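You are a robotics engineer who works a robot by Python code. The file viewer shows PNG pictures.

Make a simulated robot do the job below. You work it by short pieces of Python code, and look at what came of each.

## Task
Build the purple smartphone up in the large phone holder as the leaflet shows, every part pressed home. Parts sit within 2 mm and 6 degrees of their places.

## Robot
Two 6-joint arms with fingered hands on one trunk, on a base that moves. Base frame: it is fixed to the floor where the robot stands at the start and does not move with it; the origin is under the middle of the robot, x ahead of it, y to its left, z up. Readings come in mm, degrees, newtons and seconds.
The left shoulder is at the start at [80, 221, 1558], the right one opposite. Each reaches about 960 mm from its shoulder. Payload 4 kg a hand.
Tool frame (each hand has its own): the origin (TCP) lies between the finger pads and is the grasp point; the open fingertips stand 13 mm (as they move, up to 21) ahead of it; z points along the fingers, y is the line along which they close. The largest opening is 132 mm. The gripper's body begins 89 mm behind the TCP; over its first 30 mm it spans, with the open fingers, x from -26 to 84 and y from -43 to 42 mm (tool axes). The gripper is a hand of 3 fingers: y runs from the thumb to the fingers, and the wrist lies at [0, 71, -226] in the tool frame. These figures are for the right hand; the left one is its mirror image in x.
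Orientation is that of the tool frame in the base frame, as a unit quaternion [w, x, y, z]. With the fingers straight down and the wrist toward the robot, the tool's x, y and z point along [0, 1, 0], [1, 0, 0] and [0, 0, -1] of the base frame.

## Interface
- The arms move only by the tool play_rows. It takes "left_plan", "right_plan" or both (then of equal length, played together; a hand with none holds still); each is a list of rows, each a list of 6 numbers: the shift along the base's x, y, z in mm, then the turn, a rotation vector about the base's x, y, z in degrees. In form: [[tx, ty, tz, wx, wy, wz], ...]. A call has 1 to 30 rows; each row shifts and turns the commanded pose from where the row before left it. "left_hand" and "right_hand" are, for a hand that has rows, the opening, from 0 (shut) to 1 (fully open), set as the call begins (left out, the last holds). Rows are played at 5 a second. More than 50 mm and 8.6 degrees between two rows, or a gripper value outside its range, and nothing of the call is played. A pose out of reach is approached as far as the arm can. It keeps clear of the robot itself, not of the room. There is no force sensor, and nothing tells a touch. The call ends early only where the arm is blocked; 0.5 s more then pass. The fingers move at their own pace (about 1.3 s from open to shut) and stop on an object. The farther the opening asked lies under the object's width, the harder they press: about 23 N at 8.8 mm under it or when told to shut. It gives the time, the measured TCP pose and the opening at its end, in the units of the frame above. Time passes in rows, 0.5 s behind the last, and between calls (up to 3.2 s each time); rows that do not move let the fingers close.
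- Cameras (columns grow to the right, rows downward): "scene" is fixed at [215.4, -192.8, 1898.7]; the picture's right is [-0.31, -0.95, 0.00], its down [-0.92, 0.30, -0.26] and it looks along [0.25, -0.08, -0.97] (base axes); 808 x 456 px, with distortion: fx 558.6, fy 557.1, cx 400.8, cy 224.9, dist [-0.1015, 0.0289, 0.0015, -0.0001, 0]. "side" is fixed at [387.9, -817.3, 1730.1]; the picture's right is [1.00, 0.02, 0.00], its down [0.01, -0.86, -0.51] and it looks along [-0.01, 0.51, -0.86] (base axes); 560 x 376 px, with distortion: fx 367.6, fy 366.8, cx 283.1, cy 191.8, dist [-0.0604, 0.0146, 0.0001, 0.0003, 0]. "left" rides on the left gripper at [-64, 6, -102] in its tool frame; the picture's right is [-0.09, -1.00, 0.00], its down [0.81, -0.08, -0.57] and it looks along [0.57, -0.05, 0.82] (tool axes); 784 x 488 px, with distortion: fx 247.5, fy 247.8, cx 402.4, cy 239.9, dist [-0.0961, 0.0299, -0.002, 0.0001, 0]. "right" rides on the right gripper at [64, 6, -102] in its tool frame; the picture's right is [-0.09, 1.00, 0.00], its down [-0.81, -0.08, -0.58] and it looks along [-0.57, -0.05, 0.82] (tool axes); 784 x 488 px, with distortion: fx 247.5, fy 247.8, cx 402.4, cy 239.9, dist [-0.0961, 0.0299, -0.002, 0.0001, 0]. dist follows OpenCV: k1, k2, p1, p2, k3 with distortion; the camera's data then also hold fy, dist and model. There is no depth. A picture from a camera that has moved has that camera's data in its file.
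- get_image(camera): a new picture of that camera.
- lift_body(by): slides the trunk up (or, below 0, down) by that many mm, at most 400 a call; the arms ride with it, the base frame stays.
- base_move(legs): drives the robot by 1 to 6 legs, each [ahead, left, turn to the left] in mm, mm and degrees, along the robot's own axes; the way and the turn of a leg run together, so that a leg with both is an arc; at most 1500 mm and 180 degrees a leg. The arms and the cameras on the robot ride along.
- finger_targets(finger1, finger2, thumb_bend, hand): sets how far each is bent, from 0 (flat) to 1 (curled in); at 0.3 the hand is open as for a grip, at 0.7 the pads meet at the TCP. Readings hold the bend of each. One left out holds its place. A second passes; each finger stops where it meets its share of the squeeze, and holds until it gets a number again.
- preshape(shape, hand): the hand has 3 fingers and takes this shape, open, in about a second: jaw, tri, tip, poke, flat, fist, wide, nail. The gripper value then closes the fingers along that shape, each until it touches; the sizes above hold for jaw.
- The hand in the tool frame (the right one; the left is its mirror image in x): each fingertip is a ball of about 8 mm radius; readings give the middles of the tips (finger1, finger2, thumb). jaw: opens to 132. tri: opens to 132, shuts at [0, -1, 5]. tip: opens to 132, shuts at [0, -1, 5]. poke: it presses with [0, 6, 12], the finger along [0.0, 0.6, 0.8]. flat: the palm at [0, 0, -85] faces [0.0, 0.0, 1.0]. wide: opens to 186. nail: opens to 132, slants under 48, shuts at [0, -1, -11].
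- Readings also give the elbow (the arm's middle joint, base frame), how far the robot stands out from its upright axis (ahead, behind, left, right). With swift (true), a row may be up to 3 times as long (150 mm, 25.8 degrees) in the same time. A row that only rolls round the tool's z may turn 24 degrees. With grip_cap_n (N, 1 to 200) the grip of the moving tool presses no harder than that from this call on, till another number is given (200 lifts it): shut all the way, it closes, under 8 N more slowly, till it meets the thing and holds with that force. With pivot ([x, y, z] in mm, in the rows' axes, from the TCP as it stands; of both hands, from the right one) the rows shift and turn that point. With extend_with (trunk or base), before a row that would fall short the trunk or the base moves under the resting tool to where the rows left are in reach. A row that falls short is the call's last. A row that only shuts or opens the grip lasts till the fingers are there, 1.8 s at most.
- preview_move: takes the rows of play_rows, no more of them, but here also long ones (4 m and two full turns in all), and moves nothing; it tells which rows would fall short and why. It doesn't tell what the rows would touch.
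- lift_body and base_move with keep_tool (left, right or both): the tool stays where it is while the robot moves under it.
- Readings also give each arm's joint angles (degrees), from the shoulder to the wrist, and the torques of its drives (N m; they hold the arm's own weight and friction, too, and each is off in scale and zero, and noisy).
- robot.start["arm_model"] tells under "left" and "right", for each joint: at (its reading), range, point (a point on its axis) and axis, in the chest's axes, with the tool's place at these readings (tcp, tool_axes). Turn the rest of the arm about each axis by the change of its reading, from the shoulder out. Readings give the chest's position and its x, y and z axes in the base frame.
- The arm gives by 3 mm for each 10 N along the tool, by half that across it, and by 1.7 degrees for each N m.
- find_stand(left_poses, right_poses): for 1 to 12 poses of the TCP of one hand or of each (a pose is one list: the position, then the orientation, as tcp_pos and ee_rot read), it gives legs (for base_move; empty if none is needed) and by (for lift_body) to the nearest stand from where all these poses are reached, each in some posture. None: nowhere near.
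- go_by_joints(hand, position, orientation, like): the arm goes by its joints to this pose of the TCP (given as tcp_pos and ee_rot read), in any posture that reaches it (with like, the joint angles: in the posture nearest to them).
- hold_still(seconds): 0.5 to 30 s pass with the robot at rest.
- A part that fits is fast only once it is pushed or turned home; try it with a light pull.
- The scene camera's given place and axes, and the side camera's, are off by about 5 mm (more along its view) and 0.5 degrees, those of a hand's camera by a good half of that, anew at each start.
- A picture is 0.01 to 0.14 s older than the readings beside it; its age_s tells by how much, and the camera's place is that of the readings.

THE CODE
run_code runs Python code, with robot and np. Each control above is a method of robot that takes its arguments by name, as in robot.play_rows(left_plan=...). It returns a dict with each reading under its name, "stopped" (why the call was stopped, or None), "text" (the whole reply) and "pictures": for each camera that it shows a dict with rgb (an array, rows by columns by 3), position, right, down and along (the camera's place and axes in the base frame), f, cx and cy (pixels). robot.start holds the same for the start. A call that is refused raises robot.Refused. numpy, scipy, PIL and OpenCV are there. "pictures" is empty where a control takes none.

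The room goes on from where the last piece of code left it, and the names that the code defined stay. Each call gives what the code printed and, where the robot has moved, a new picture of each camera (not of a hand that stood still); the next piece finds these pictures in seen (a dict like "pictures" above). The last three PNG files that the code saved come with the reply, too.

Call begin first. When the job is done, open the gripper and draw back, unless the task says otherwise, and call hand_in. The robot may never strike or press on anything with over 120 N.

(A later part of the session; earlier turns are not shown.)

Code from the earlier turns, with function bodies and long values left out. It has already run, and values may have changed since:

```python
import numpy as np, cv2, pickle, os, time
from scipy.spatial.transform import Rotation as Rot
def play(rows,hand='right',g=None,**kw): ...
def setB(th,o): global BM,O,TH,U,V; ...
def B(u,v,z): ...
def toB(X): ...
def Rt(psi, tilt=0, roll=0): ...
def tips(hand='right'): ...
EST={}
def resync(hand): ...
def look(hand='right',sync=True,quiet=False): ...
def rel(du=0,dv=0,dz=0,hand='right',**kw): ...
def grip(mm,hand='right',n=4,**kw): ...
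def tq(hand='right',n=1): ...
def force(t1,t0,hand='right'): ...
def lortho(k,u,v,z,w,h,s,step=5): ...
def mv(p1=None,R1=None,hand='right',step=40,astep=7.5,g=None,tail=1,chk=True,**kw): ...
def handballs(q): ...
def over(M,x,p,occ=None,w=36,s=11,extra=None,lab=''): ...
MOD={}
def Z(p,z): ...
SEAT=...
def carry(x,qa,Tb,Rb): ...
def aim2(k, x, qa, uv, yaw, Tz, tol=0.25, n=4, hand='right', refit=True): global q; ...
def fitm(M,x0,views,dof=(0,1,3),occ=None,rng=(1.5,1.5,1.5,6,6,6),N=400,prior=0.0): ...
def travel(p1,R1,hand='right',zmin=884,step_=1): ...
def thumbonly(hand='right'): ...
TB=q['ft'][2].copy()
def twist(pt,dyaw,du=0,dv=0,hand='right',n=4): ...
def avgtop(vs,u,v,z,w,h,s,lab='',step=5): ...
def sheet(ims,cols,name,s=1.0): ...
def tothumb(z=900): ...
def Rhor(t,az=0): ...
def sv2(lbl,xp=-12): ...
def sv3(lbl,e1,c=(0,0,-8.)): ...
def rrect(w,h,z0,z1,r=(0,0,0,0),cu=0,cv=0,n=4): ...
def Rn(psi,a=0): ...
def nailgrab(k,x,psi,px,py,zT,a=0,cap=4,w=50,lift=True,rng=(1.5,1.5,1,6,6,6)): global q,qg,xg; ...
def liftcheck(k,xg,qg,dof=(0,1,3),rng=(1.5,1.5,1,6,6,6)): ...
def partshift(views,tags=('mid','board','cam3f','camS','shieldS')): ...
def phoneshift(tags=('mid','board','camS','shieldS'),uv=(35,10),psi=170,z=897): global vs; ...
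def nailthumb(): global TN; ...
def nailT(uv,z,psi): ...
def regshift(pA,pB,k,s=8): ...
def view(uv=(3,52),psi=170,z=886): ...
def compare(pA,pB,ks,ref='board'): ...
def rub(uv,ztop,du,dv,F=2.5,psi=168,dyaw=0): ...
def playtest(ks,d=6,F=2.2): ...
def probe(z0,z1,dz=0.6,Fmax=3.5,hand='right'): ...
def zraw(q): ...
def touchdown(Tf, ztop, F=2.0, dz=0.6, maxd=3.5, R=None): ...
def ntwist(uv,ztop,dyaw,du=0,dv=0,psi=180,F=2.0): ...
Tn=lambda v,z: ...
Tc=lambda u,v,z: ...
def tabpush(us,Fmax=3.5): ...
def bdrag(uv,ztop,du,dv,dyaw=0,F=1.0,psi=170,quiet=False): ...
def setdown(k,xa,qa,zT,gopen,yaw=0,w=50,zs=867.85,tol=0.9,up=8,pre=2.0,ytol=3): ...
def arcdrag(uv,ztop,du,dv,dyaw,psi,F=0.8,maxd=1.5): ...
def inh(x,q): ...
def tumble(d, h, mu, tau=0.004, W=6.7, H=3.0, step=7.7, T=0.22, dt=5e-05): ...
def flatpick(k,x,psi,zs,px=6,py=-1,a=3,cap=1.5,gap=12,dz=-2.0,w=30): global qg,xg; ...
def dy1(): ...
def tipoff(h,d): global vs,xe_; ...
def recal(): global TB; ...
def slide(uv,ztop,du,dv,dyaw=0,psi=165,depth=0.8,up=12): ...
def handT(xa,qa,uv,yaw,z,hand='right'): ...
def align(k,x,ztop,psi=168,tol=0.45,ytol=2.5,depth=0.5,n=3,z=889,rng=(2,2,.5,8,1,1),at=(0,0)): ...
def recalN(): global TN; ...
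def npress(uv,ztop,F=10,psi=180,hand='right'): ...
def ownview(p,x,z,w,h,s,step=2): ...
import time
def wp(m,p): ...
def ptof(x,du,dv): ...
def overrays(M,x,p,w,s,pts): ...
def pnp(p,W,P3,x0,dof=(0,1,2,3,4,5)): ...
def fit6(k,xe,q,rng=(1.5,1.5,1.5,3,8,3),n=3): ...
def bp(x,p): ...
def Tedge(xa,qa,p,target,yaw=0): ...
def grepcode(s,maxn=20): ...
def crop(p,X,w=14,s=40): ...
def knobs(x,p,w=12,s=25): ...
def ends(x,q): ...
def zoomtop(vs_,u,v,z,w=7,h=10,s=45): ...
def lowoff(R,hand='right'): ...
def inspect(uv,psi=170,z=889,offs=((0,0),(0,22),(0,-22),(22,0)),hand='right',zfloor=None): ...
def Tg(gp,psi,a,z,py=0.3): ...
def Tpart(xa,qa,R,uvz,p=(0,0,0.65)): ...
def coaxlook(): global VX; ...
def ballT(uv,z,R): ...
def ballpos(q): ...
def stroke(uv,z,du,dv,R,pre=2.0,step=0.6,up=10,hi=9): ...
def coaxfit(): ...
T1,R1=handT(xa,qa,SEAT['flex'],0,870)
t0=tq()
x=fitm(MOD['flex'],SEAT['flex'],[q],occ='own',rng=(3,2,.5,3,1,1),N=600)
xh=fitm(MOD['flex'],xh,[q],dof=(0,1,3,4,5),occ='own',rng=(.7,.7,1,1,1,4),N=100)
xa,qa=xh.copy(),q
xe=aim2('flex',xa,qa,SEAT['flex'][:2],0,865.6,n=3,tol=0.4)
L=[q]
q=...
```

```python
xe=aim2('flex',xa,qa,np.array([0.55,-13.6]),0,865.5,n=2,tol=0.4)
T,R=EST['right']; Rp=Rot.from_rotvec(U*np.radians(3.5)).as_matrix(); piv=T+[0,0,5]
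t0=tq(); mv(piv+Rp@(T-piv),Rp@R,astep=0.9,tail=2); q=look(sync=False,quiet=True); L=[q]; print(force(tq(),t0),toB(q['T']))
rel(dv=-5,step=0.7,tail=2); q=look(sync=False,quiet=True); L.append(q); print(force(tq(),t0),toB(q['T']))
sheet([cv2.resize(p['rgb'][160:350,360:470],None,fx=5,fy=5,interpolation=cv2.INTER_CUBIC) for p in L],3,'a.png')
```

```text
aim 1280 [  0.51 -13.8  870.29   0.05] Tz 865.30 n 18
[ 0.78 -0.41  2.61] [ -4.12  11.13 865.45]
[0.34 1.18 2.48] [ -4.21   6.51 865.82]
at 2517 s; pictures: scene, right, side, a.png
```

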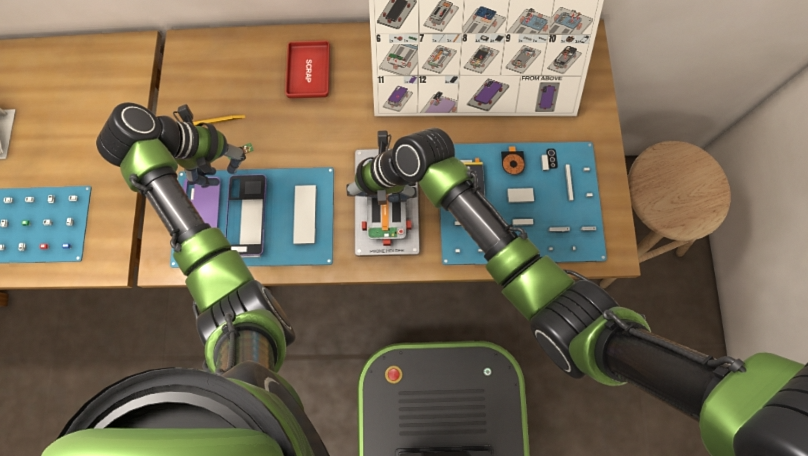

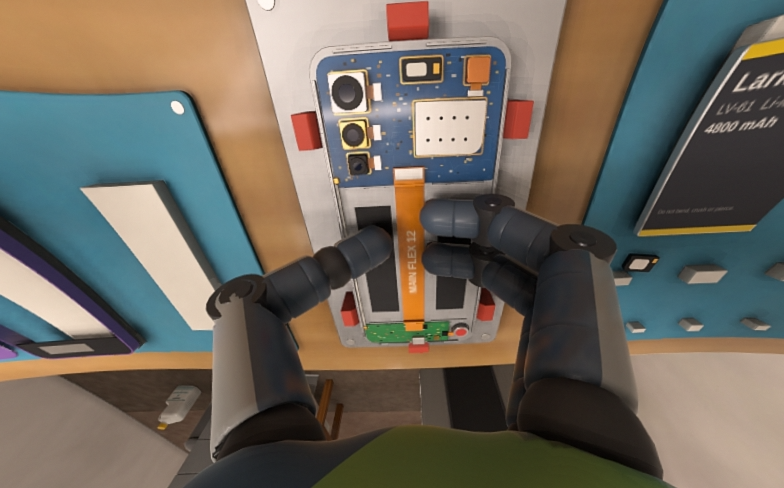

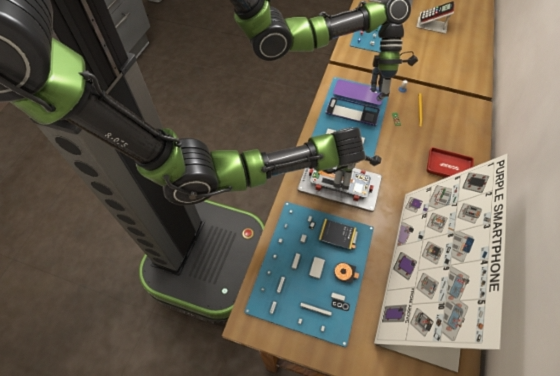

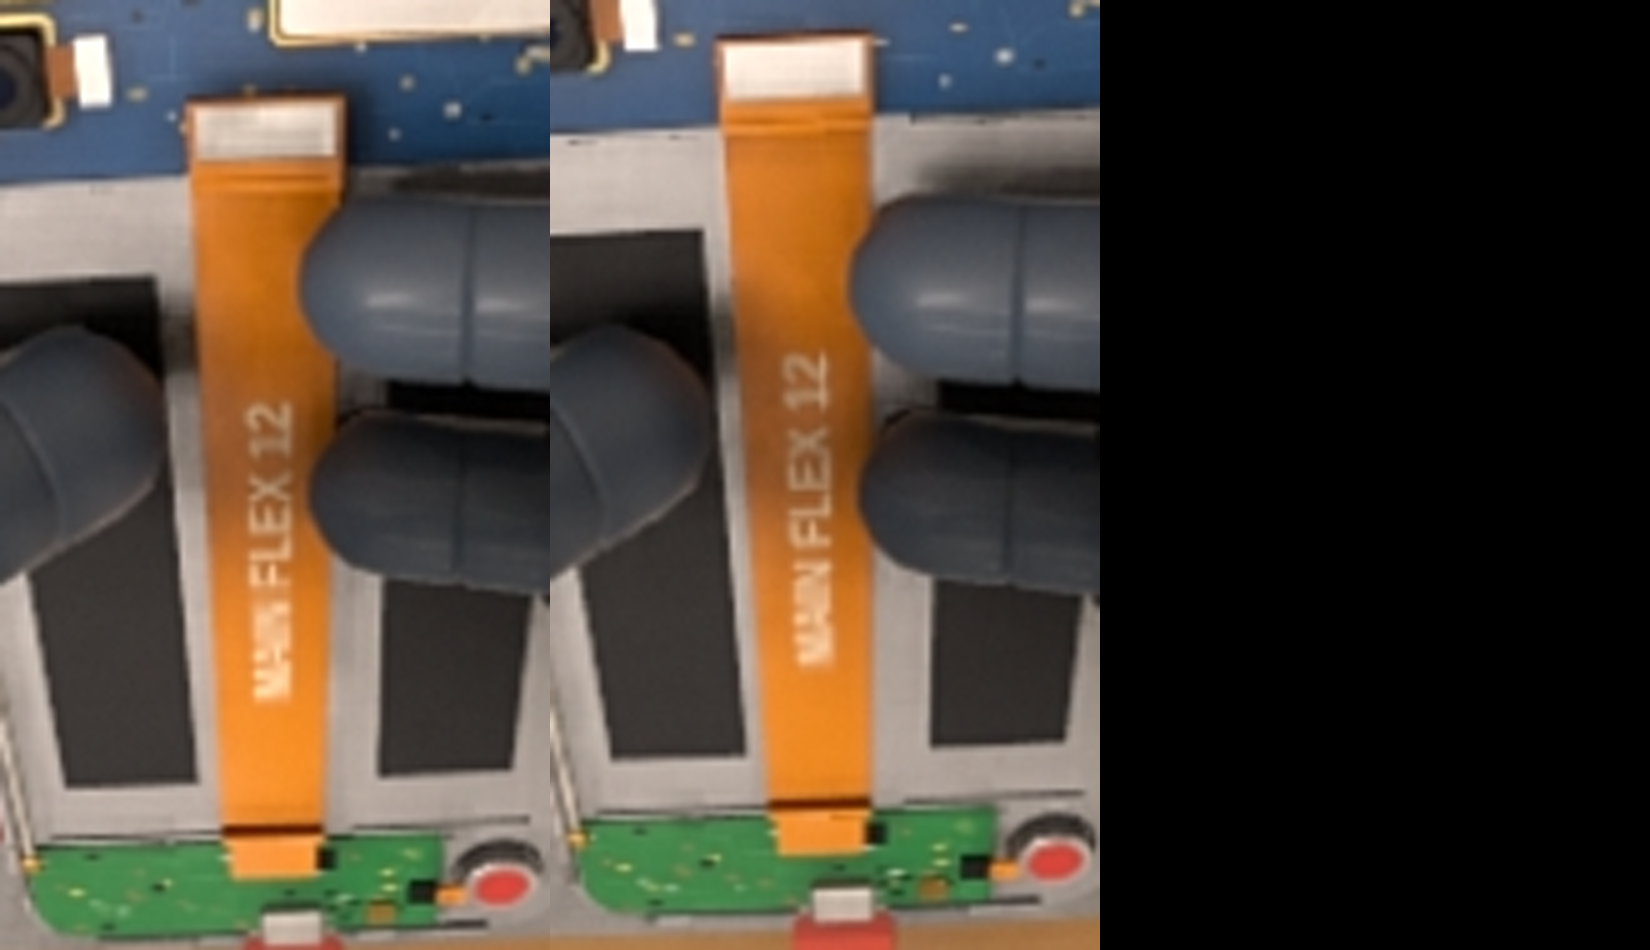

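```python
rel(du=1.5,step=1.5,tail=0); rel(dz=10,step=3,tail=1); q=look(quiet=True)
mv(Z(EST['right'][0],885),Rt(-90),step=6); tothumb()
def flexlook():
    global VX
    VX=inspect((0,-15),psi=-90,z=886,offs=((0,38),(0,-42)),zfloor=873.5)
    x=fitm(MOD['flex'],SEAT['flex'],VX,occ='own',rng=(3,2,.5,3,1,1),N=600); print('flex',x[:4],fitm.score)
    return x,[avgtop([VX[0]],0,30,868.5,34,24,26,step=2),avgtop([VX[1]],0,-61,868.8,34,24,26,step=2)]
x,ims=flexlook(); sheet(ims,2,'a.png')
```

```text
fingers 145.1 [[12.0, 102.7, -12.7], [-11.0, 102.9, -12.8], [-0.1, -56.7, 4.8]] [0.0, 0.0, 0.42]
TB [  0.   -55.97   4.16] [  0.   -55.6    4.45] [ -0.1 -56.7   4.8]
flex [ -1.75 -14.49 866.8   -0.31] (0.45, 275)
at 2530 s; pictures: scene, right, side, a.png
```

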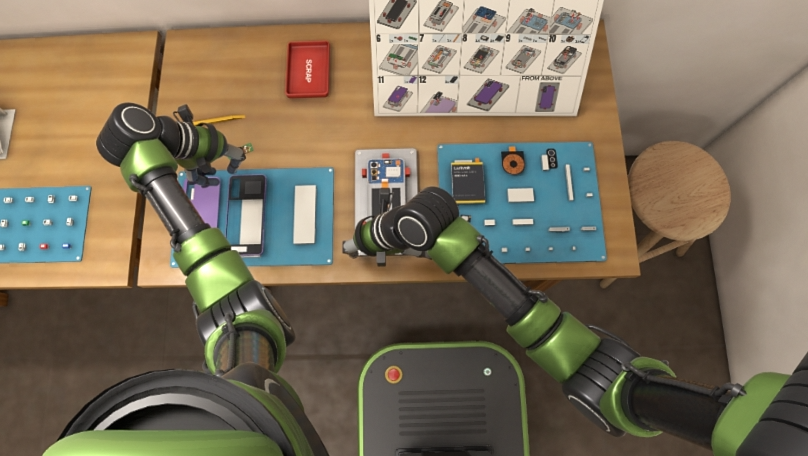

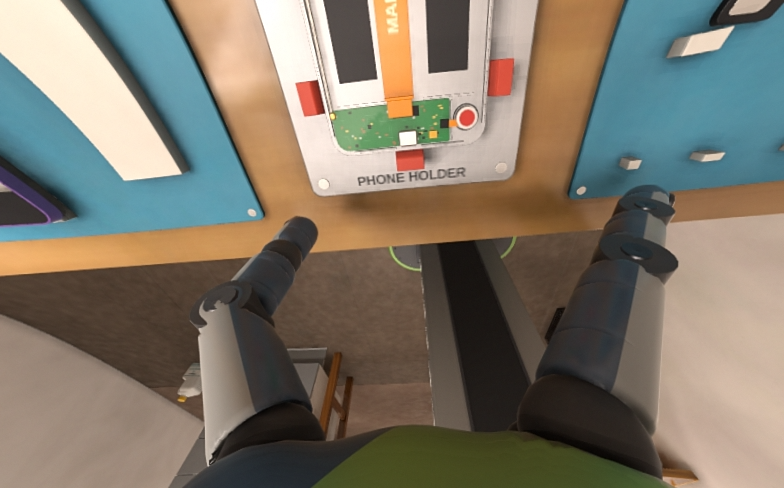

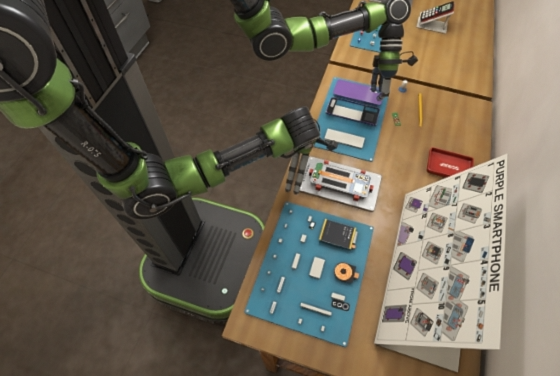

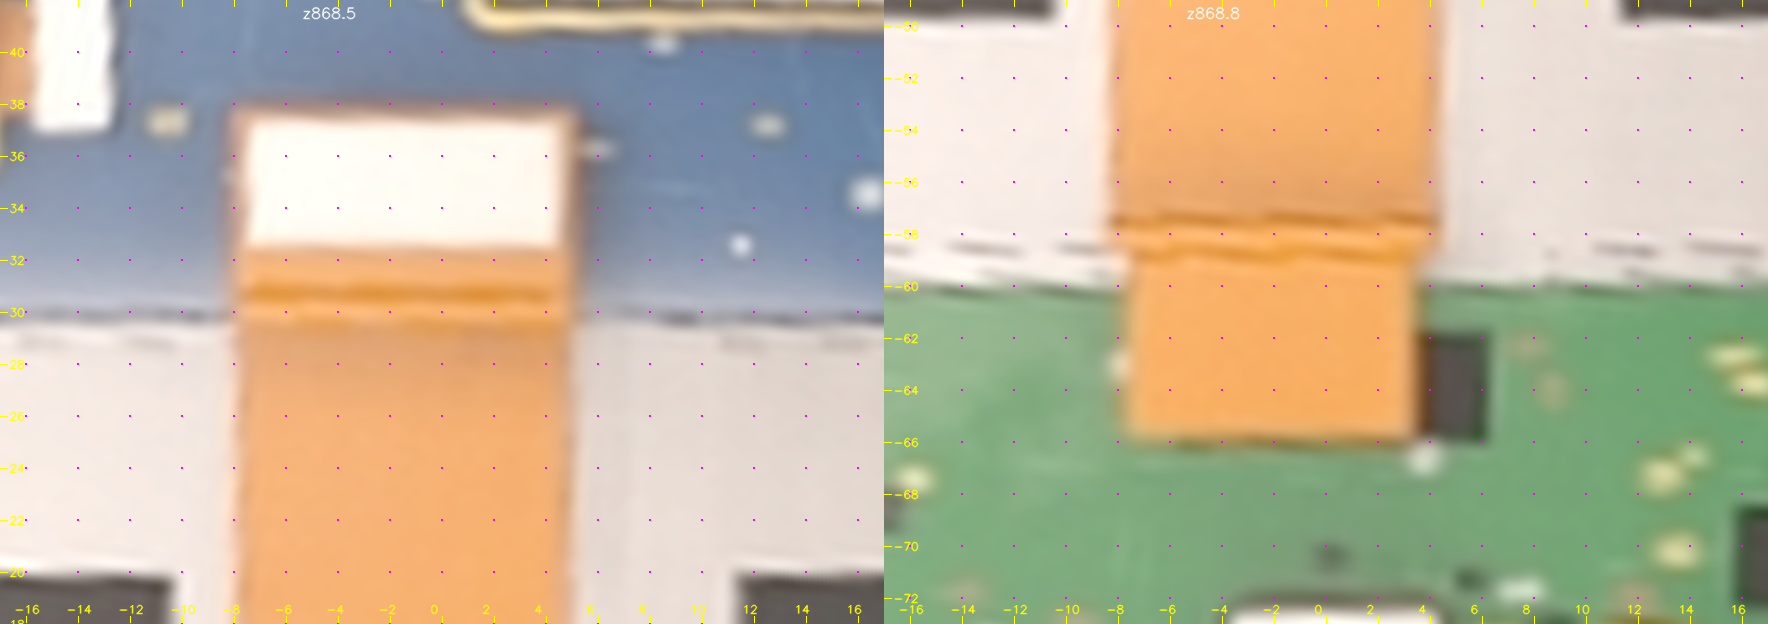

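```python
SEAT['flex'][:2]=(0.55,-15.3)
for i in range(3):
    e=SEAT['flex'][:2]-x[:2]
    if np.abs(e).max()<0.4 and abs(x[3])<0.5: break
    rel(dz=6,tail=0); mv(B(50,-15,893),Rn(-90,5),step=25)
    d=e*(1+0.3/np.linalg.norm(e)); stroke((x[0],x[1]-np.clip(-x[3]*12*np.sign(e[0]),-15,15)),866.8,*d,Rn(-90,5))
    x,ims=flexlook()
sheet(ims,2,'a.png')
```

```text
stroke [ -1.69 -18.31 867.04] -> [  0.43 -18.57 866.97]
flex [  0.26 -14.84 866.8   -1.35] (0.45, 274)
stroke [  0.19 -29.96 866.71] -> [  0.65 -30.96 866.88]
flex [ -0.34 -15.26 866.8   -0.77] (0.44, 276)
stroke [ -0.39 -24.28 867.  ] -> [  0.62 -24.4  867.29]
flex [ -0.29 -15.27 866.8   -0.81] (0.44, 275)
at 2563 s; pictures: scene, side, a.png
```

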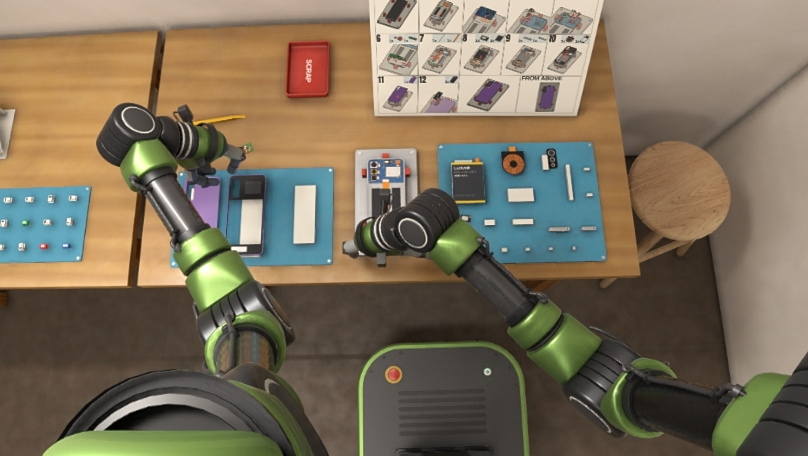

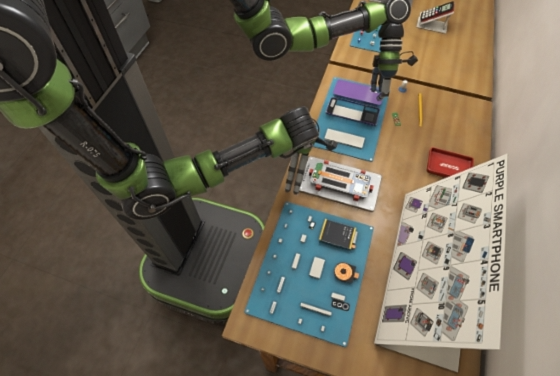

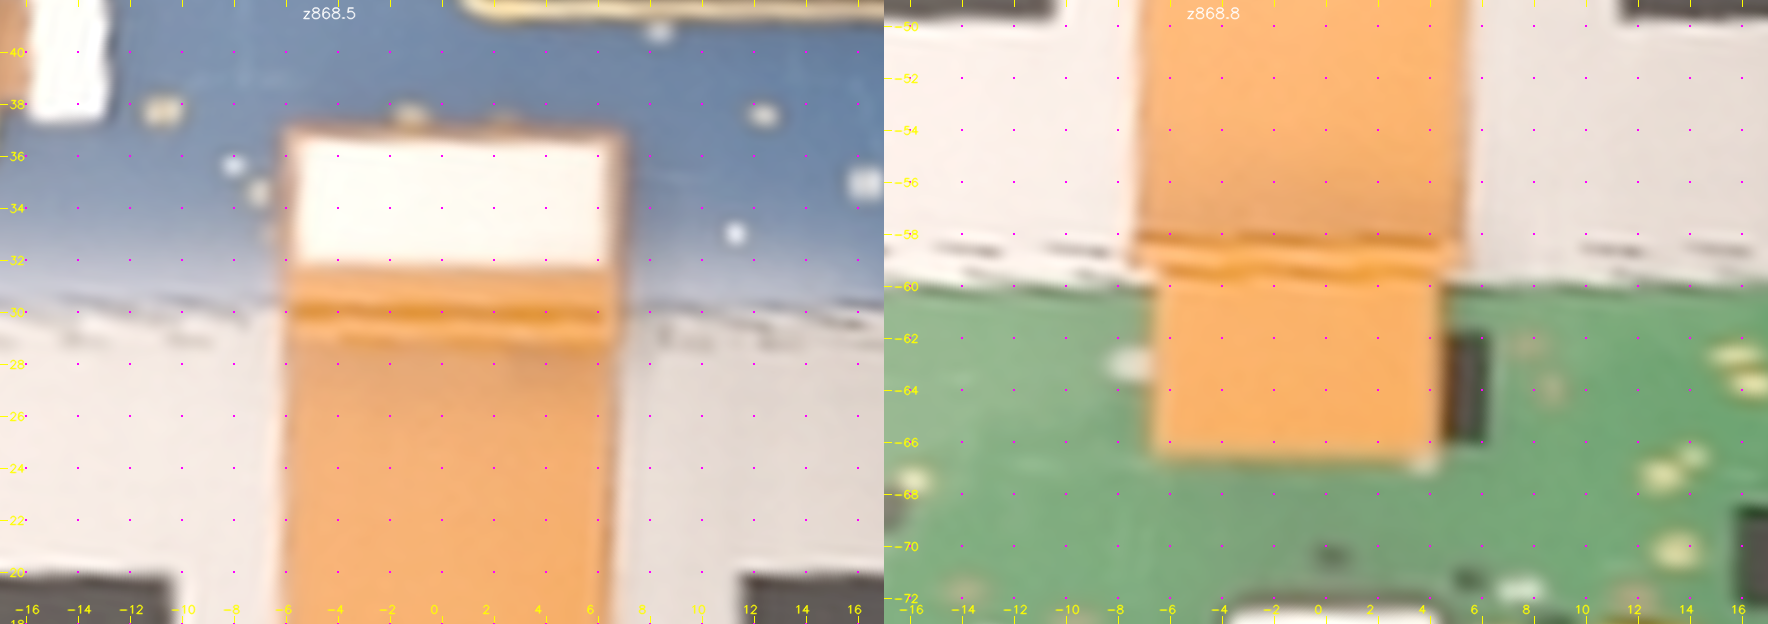

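```python
rel(dz=6,tail=0); mv(B(50,-48,893),Rn(-90,5),step=25)
stroke((-1.0,-48),866.55,1.7,0,Rn(-90,5)); x,ims=flexlook(); sheet(ims,2,'a.png')
```

```text
stroke [ -0.23 -46.88 866.76] -> [  0.63 -47.15 866.98]
flex [  0.49 -15.55 866.8   -1.38] (0.45, 276)
at 2573 s; pictures: scene, side, a.png
```

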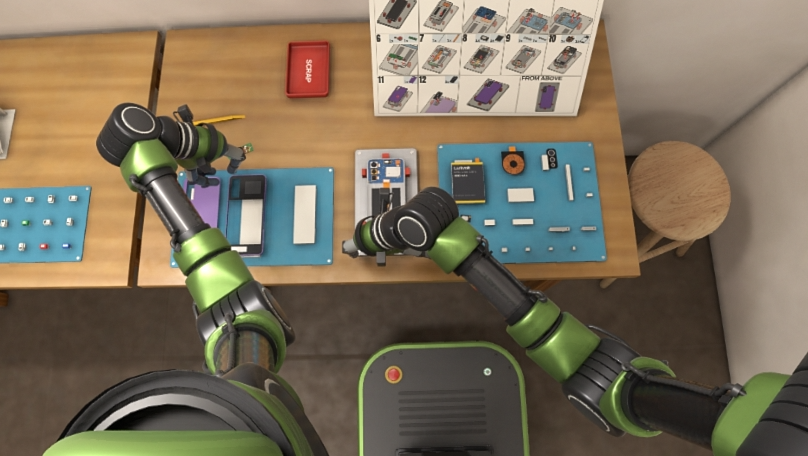

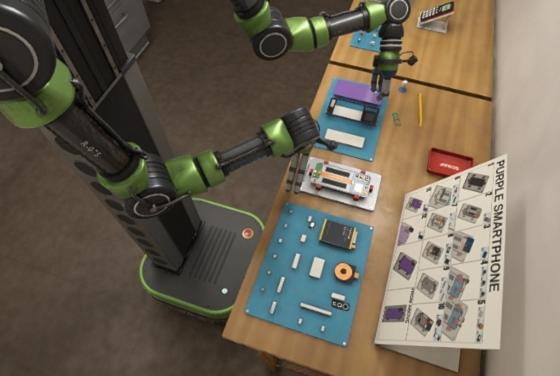

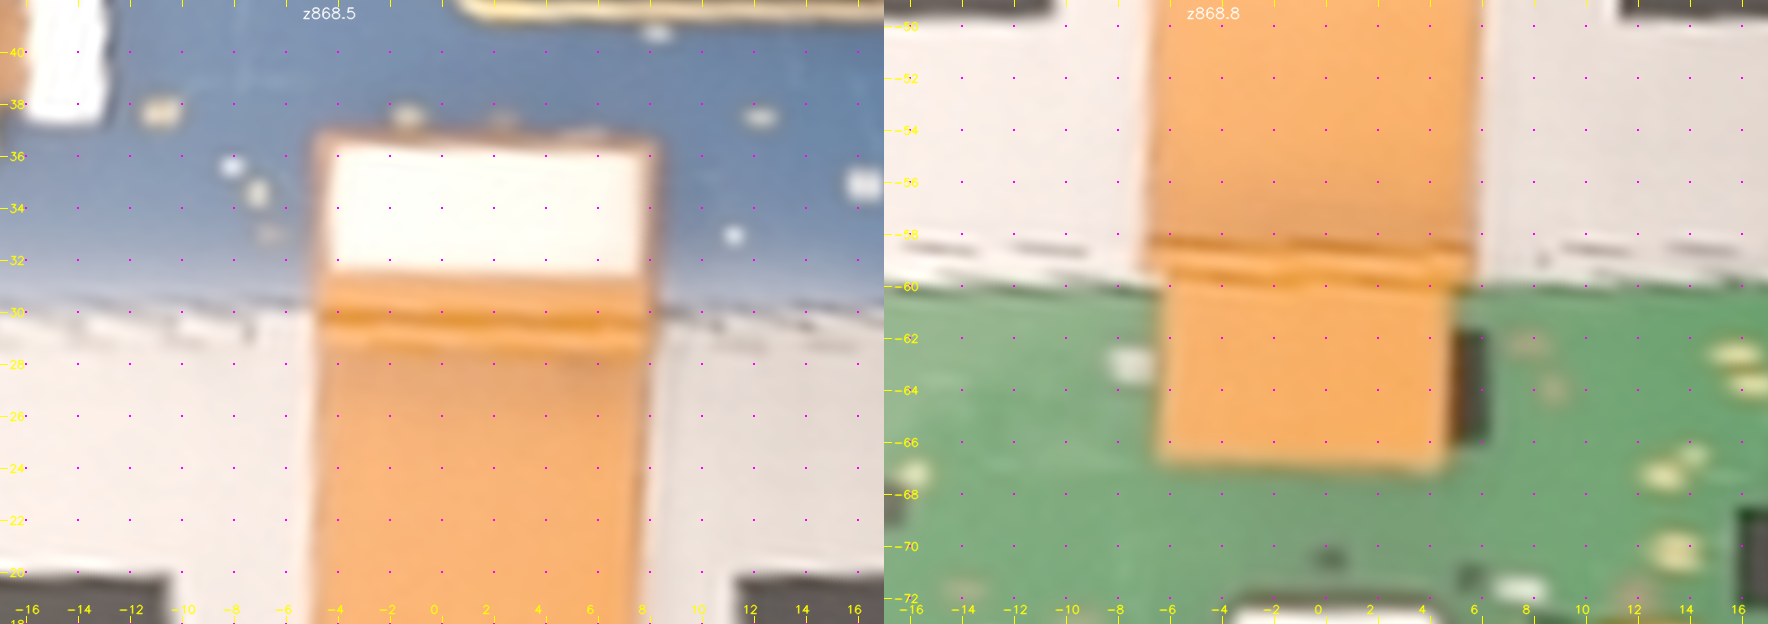

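```python
def stroke(uv,z,du,dv,R,dyaw=0,pre=2.0,step=0.6,up=10,hi=9):
    mv(ballT(uv,z+hi,R),R,step=25,tail=1); look(quiet=True); mv(ballT(uv,z+pre,R),R,step=4,tail=2); look(quiet=True); mv(ballT(uv,z+pre,R),R,tail=1); look(quiet=True)
    mv(ballT(uv,z,R),R,step=0.7,tail=2); q0=look(sync=False,quiet=True)
    twist(EST['right'][0]+EST['right'][1]@TB,dyaw,du,dv,n=min(27,max(3,int(abs(dyaw)/1.5)+1,int(np.hypot(du,dv)/step)))); q1=look(sync=False,quiet=True)
    print('stroke',ballpos(q0),'->',ballpos(q1)); rel(dz=up,step=4,tail=0); return q0,q1
for i in range(2):
    e=SEAT['flex'][:2]-x[:2]
    if np.abs(e).max()<0.55 and abs(x[3])<0.5: break
    rel(dz=6,tail=0); mv(B(50,-15,893),Rn(-90,5),step=25)
    stroke(x[:2],866.6,*e,Rn(-90,5),dyaw=-x[3]*1.3); x,ims=flexlook()
sheet(ims,2,'a.png')
```

```text
stroke [  0.05 -15.24 867.14] -> [  0.29 -14.92 866.83]
flex [  0.52 -15.52 866.8   -1.36] (0.44, 275)
stroke [  0.33 -16.05 866.97] -> [ -0.14 -15.43 866.97]
flex [  0.48 -15.5  866.8   -1.35] (0.45, 275)
at 2593 s; pictures: scene, side, a.png
```

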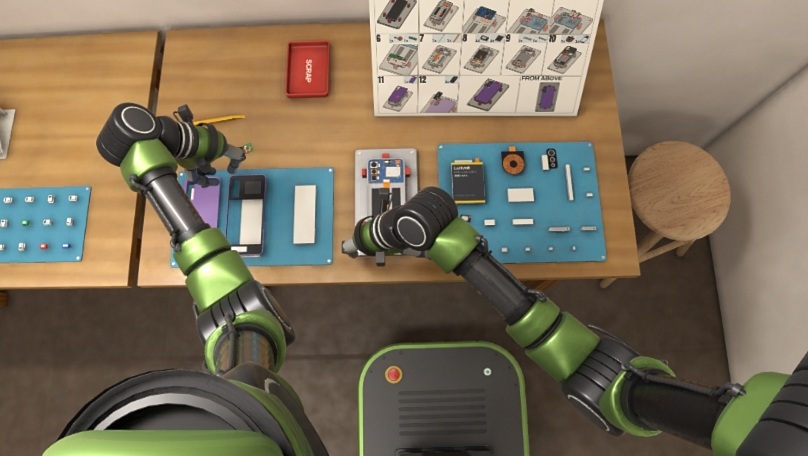

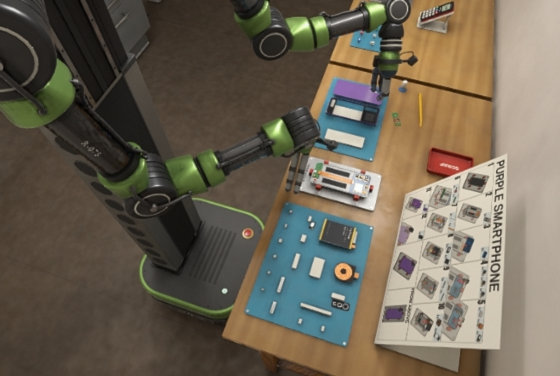

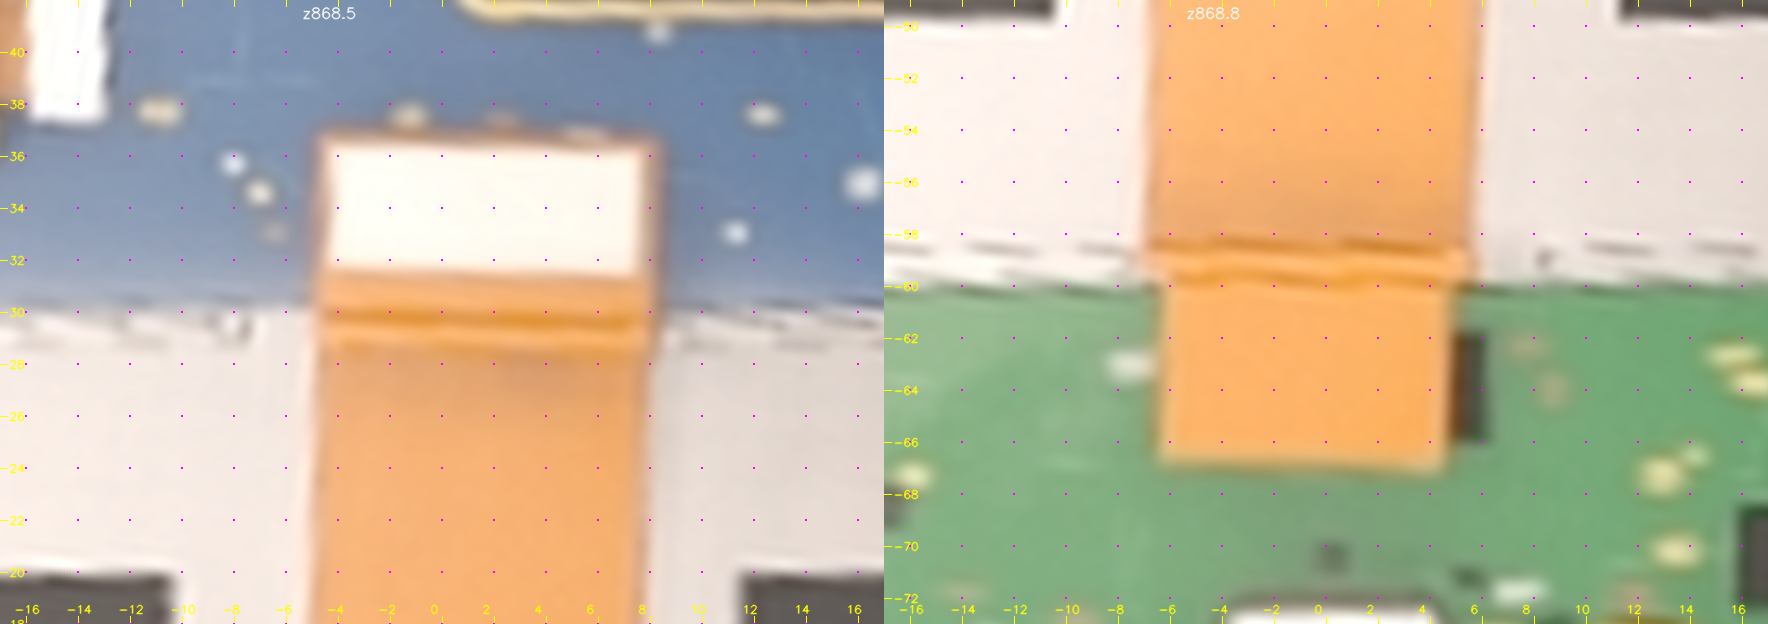

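```python
rel(dz=6,tail=0); mv(B(50,-62,893),Rn(-90,5),step=25)
stroke((-0.7,-62),869.15,1.6,0.2,Rn(-90,5)); x,ims=flexlook(); sheet(ims,2,'a.png')
```

```text
stroke [ -1.17 -61.79 869.34] -> [ -0.02 -61.73 869.22]
flex [  0.49 -15.51 866.8   -1.32] (0.45, 275)
at 2603 s; pictures: scene, side, a.png
```

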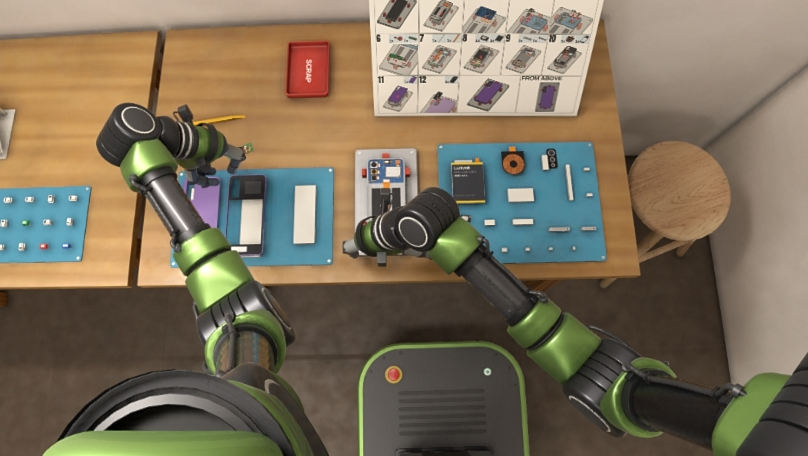

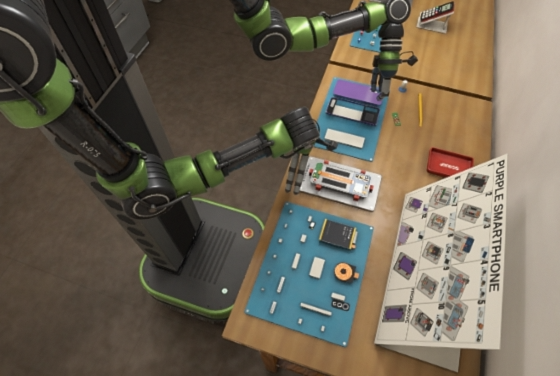

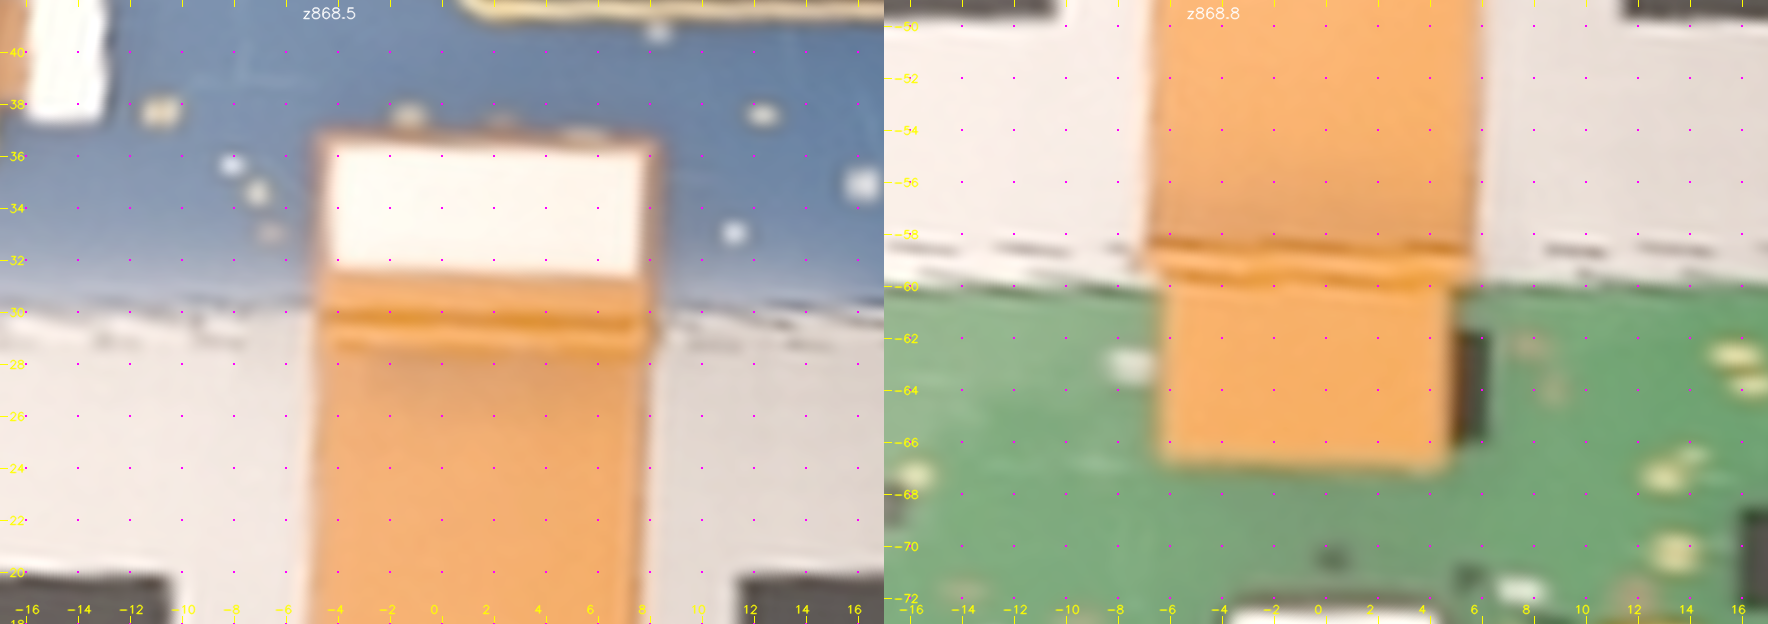

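```python
rel(dz=6,tail=0); mv(B(50,-62,893),Rn(-90,5),step=25)
stroke((-0.7,-62),868.4,1.6,0.2,Rn(-90,5)); x,ims=flexlook(); sheet(ims,2,'a.png')
```

```text
stroke [ -0.42 -63.33 868.54] -> [  0.72 -62.48 868.66]
flex [  0.5  -15.51 866.8   -1.34] (0.45, 276)
at 2613 s; pictures: scene, side, a.png
```

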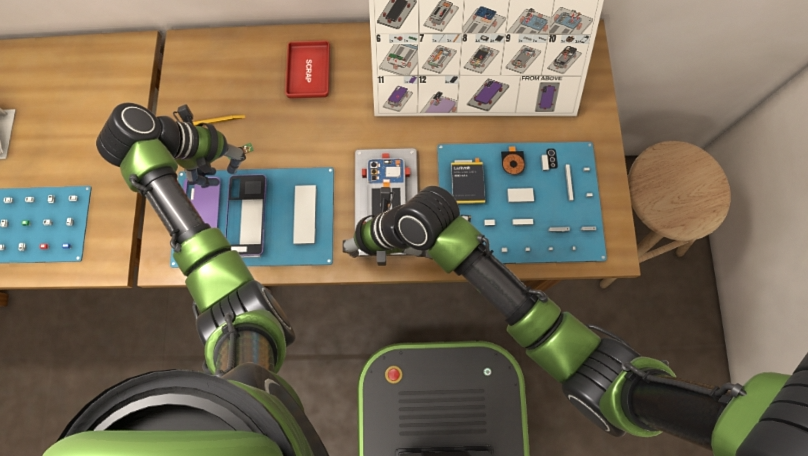

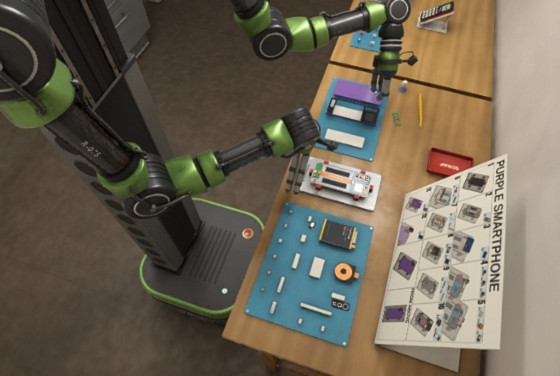

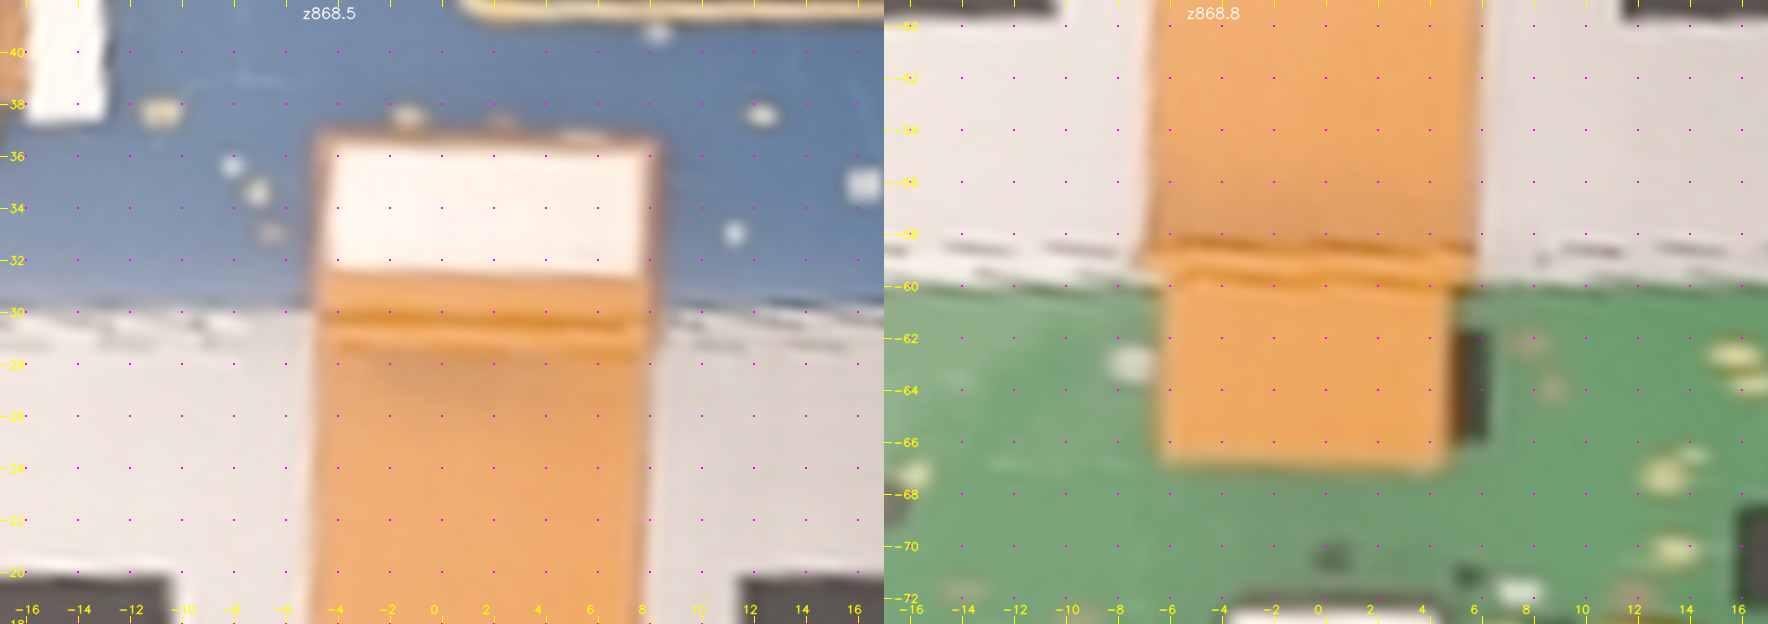

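```python
xflex=x.copy()
mv(B(60,-30,915),Rt(-90),step=25); grip(60,n=1); travel(B(20,-30,915),Rt(180)); resync('right'); look(quiet=True); nailthumb(); print(TN)
npress((0.5,-15.5),867.1,F=12); npress((1.7,32.5),868.9,F=8); npress((-0.7,-63.5),869.5,F=8)
npress((-33,-16),869.15,F=9)
rel(dz=6,tail=0)
VX=inspect((-20,-15),psi=170,z=890,offs=((0,42),(0,-45)),zfloor=873.5); coaxfit(); x=fitm(MOD['flex'],xflex,VX,occ='own',rng=(1,1,.5,1,1,1),N=100); print(x)
sheet([avgtop([VX[0]],-14,30,868.8,50,24,18,step=2),avgtop([VX[1]],-14,-61,868.8,50,24,18,step=2)],2,'a.png')
```

```text
fingers 110.6 [[12.1, 102.4, -13.8], [-12.3, 103.1, -13.4], [-0.5, -20.8, 4.2]] [0.01, 0.01, 0.63]
[  0.   -22.93  14.71]
npress [  0.5 -15.5] 1.0:1.6N 4.0:6.3N 6.6:11.6N 7.6:11.2N 8.6:10.4N 9.6:12.6N tip [ -0.8 -12.8 865.2]
npress [ 1.7 32.5] 1.0:2.7N 3.4:7.2N 4.4:9.4N tip [  1.1  34.5 869.3]
npress [ -0.7 -63.5] 1.0:3.4N 3.1:4.5N 4.6:6.4N 5.6:8.6N tip [ -1.  -62.7 869.5]
npress [-33 -16] 1.0:4.0N 3.3:5.8N 4.7:9.5N tip [-33.7 -14.4 869.2]
knobs [array([-32.54,  32.8 ]), array([-32.69, -62.84])]
[  0.38 -15.51 866.8   -1.47   0.     0.  ]
at 2672 s; pictures: scene, right, side, a.png
```

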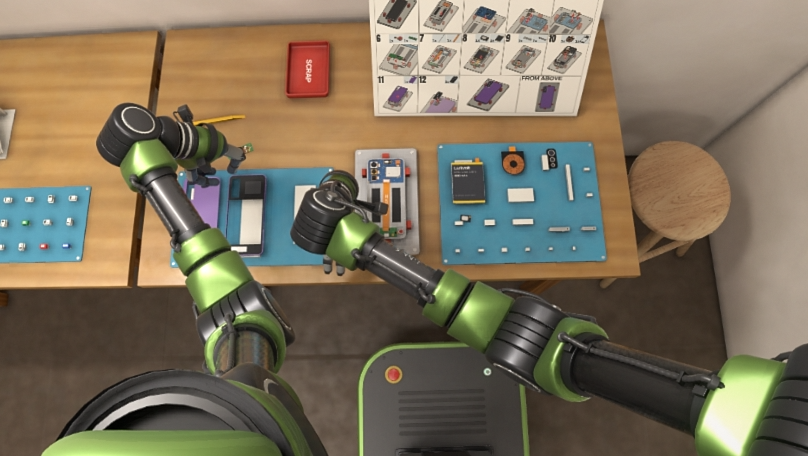

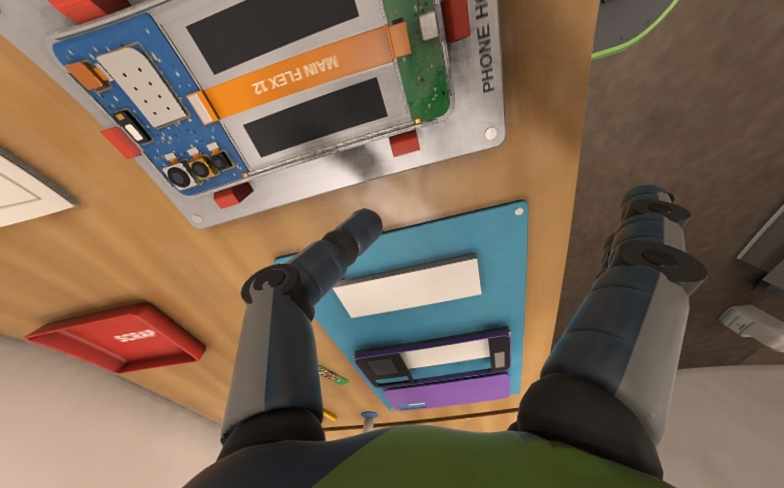

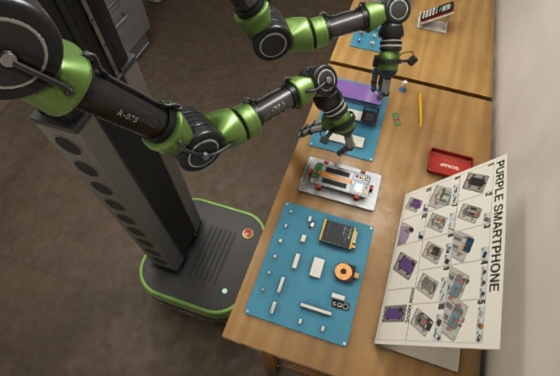

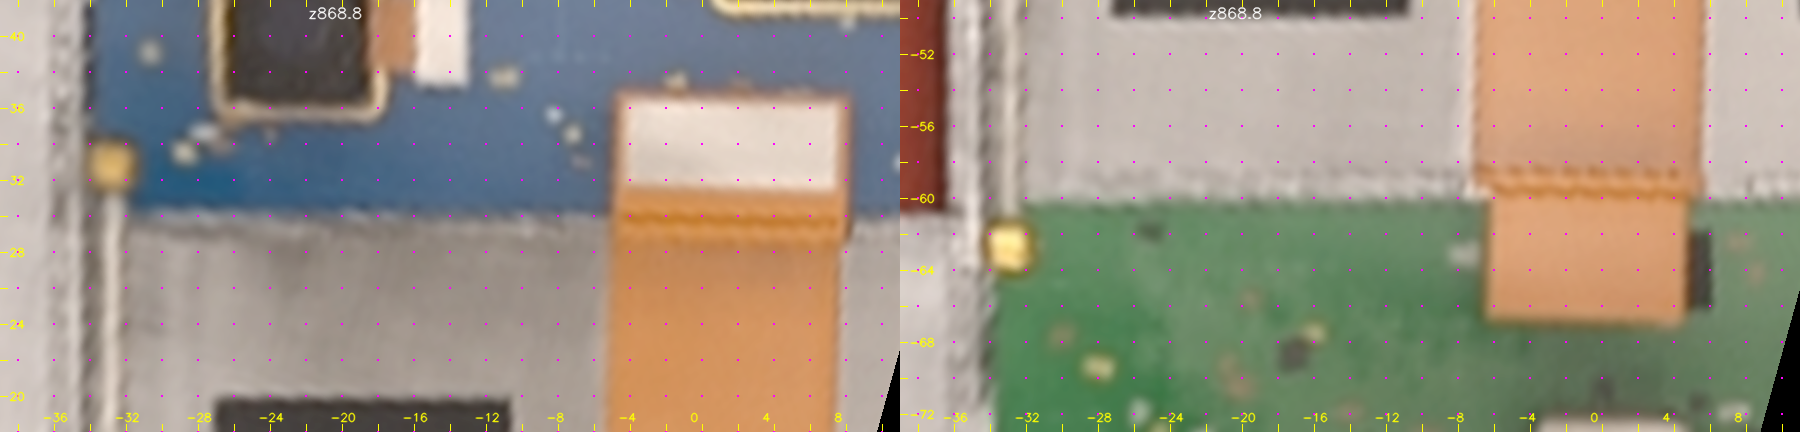

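```python
rel(dz=6,tail=0); thumbonly(); recal()
VX=inspect((-20,-15),psi=170,z=890,offs=((0,42),(0,-45)),zfloor=873.5); k0=coaxfit()
rel(dz=6,tail=0); mv(B(-25,-70,895),Rn(172,7),step=25)
stroke((-32.8,-16),868.5,0.0,1.8,Rn(172,7))
VX=inspect((-20,-15),psi=170,z=890,offs=((0,42),(0,-45)),zfloor=873.5); k1=coaxfit(); print(np.array(k1)-k0)
```

```text
fingers 144.9 [[12.1, 102.4, -13.8], [-12.3, 103.1, -13.4], [0.0, -55.0, 3.9]] [0.01, 0.01, 0.43]
TB [  0.   -55.13   3.76] [  0.   -55.2    3.75] [  0.  -55.    3.9]
knobs [array([-32.58,  32.84]), array([-32.71, -62.84])]
stroke [-33.37 -15.46 868.65] -> [-33.18 -13.91 869.02]
knobs [array([-32.57,  32.81]), array([-32.65, -62.92])]
[[ 0.01 -0.03]
 [ 0.05 -0.08]]
at 2687 s; pictures: scene, right, side
```

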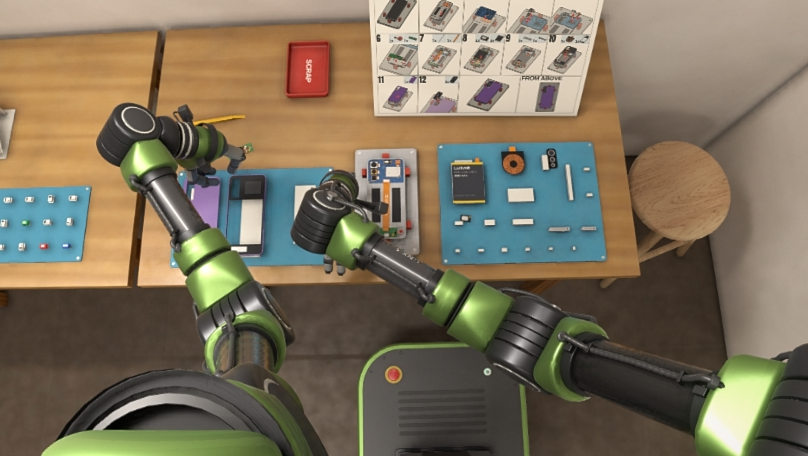

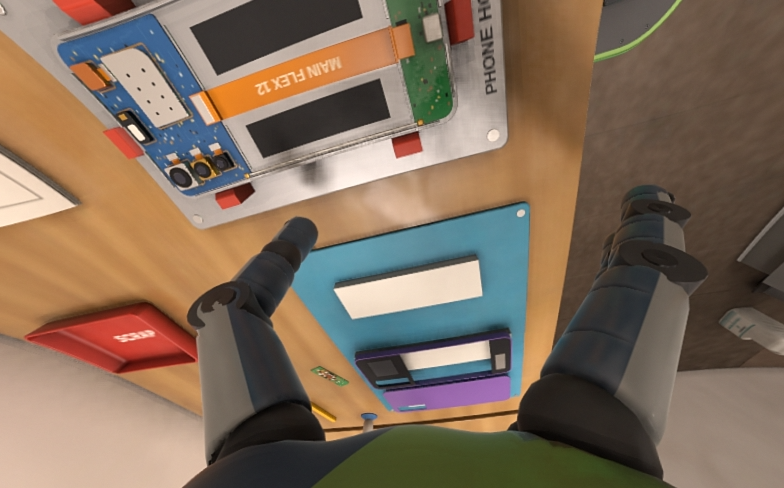

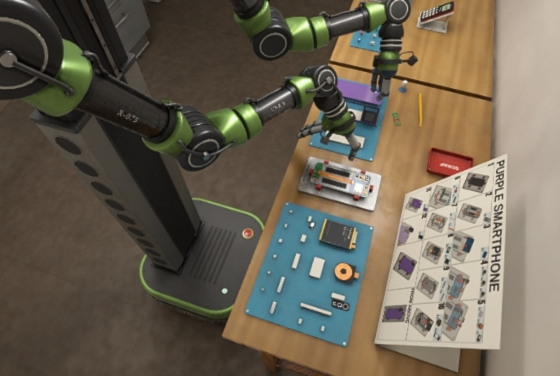

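```python
rel(dz=6,tail=0); mv(B(-25,-70,895),Rn(172,7),step=25)
stroke((-32.3,-16),867.95,0.0,1.8,Rn(172,7))
VX=inspect((-20,-15),psi=170,z=890,offs=((0,42),(0,-45)),zfloor=873.5); k2=coaxfit(); print(np.array(k2)-k1)
print(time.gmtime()[3:5])
sheet([lortho(9,0,-60,z_,84,50,11) for z_ in (871.1,)]+[lortho(10,0,-60,871.1,84,50,11),lortho(9,0,30,871.6,84,50,11),lortho(8,0,-40,871.6,100,60,9)],2,'a.png')
```

```text
stroke [-32.55 -16.04 868.58] -> [-31.71 -13.69 867.97]
knobs [array([-32.49,  32.83]), array([-32.71, -62.9 ])]
[[ 0.08  0.03]
 [-0.06  0.03]]
(7, 25)
at 2699 s; pictures: scene, side, a.png
```

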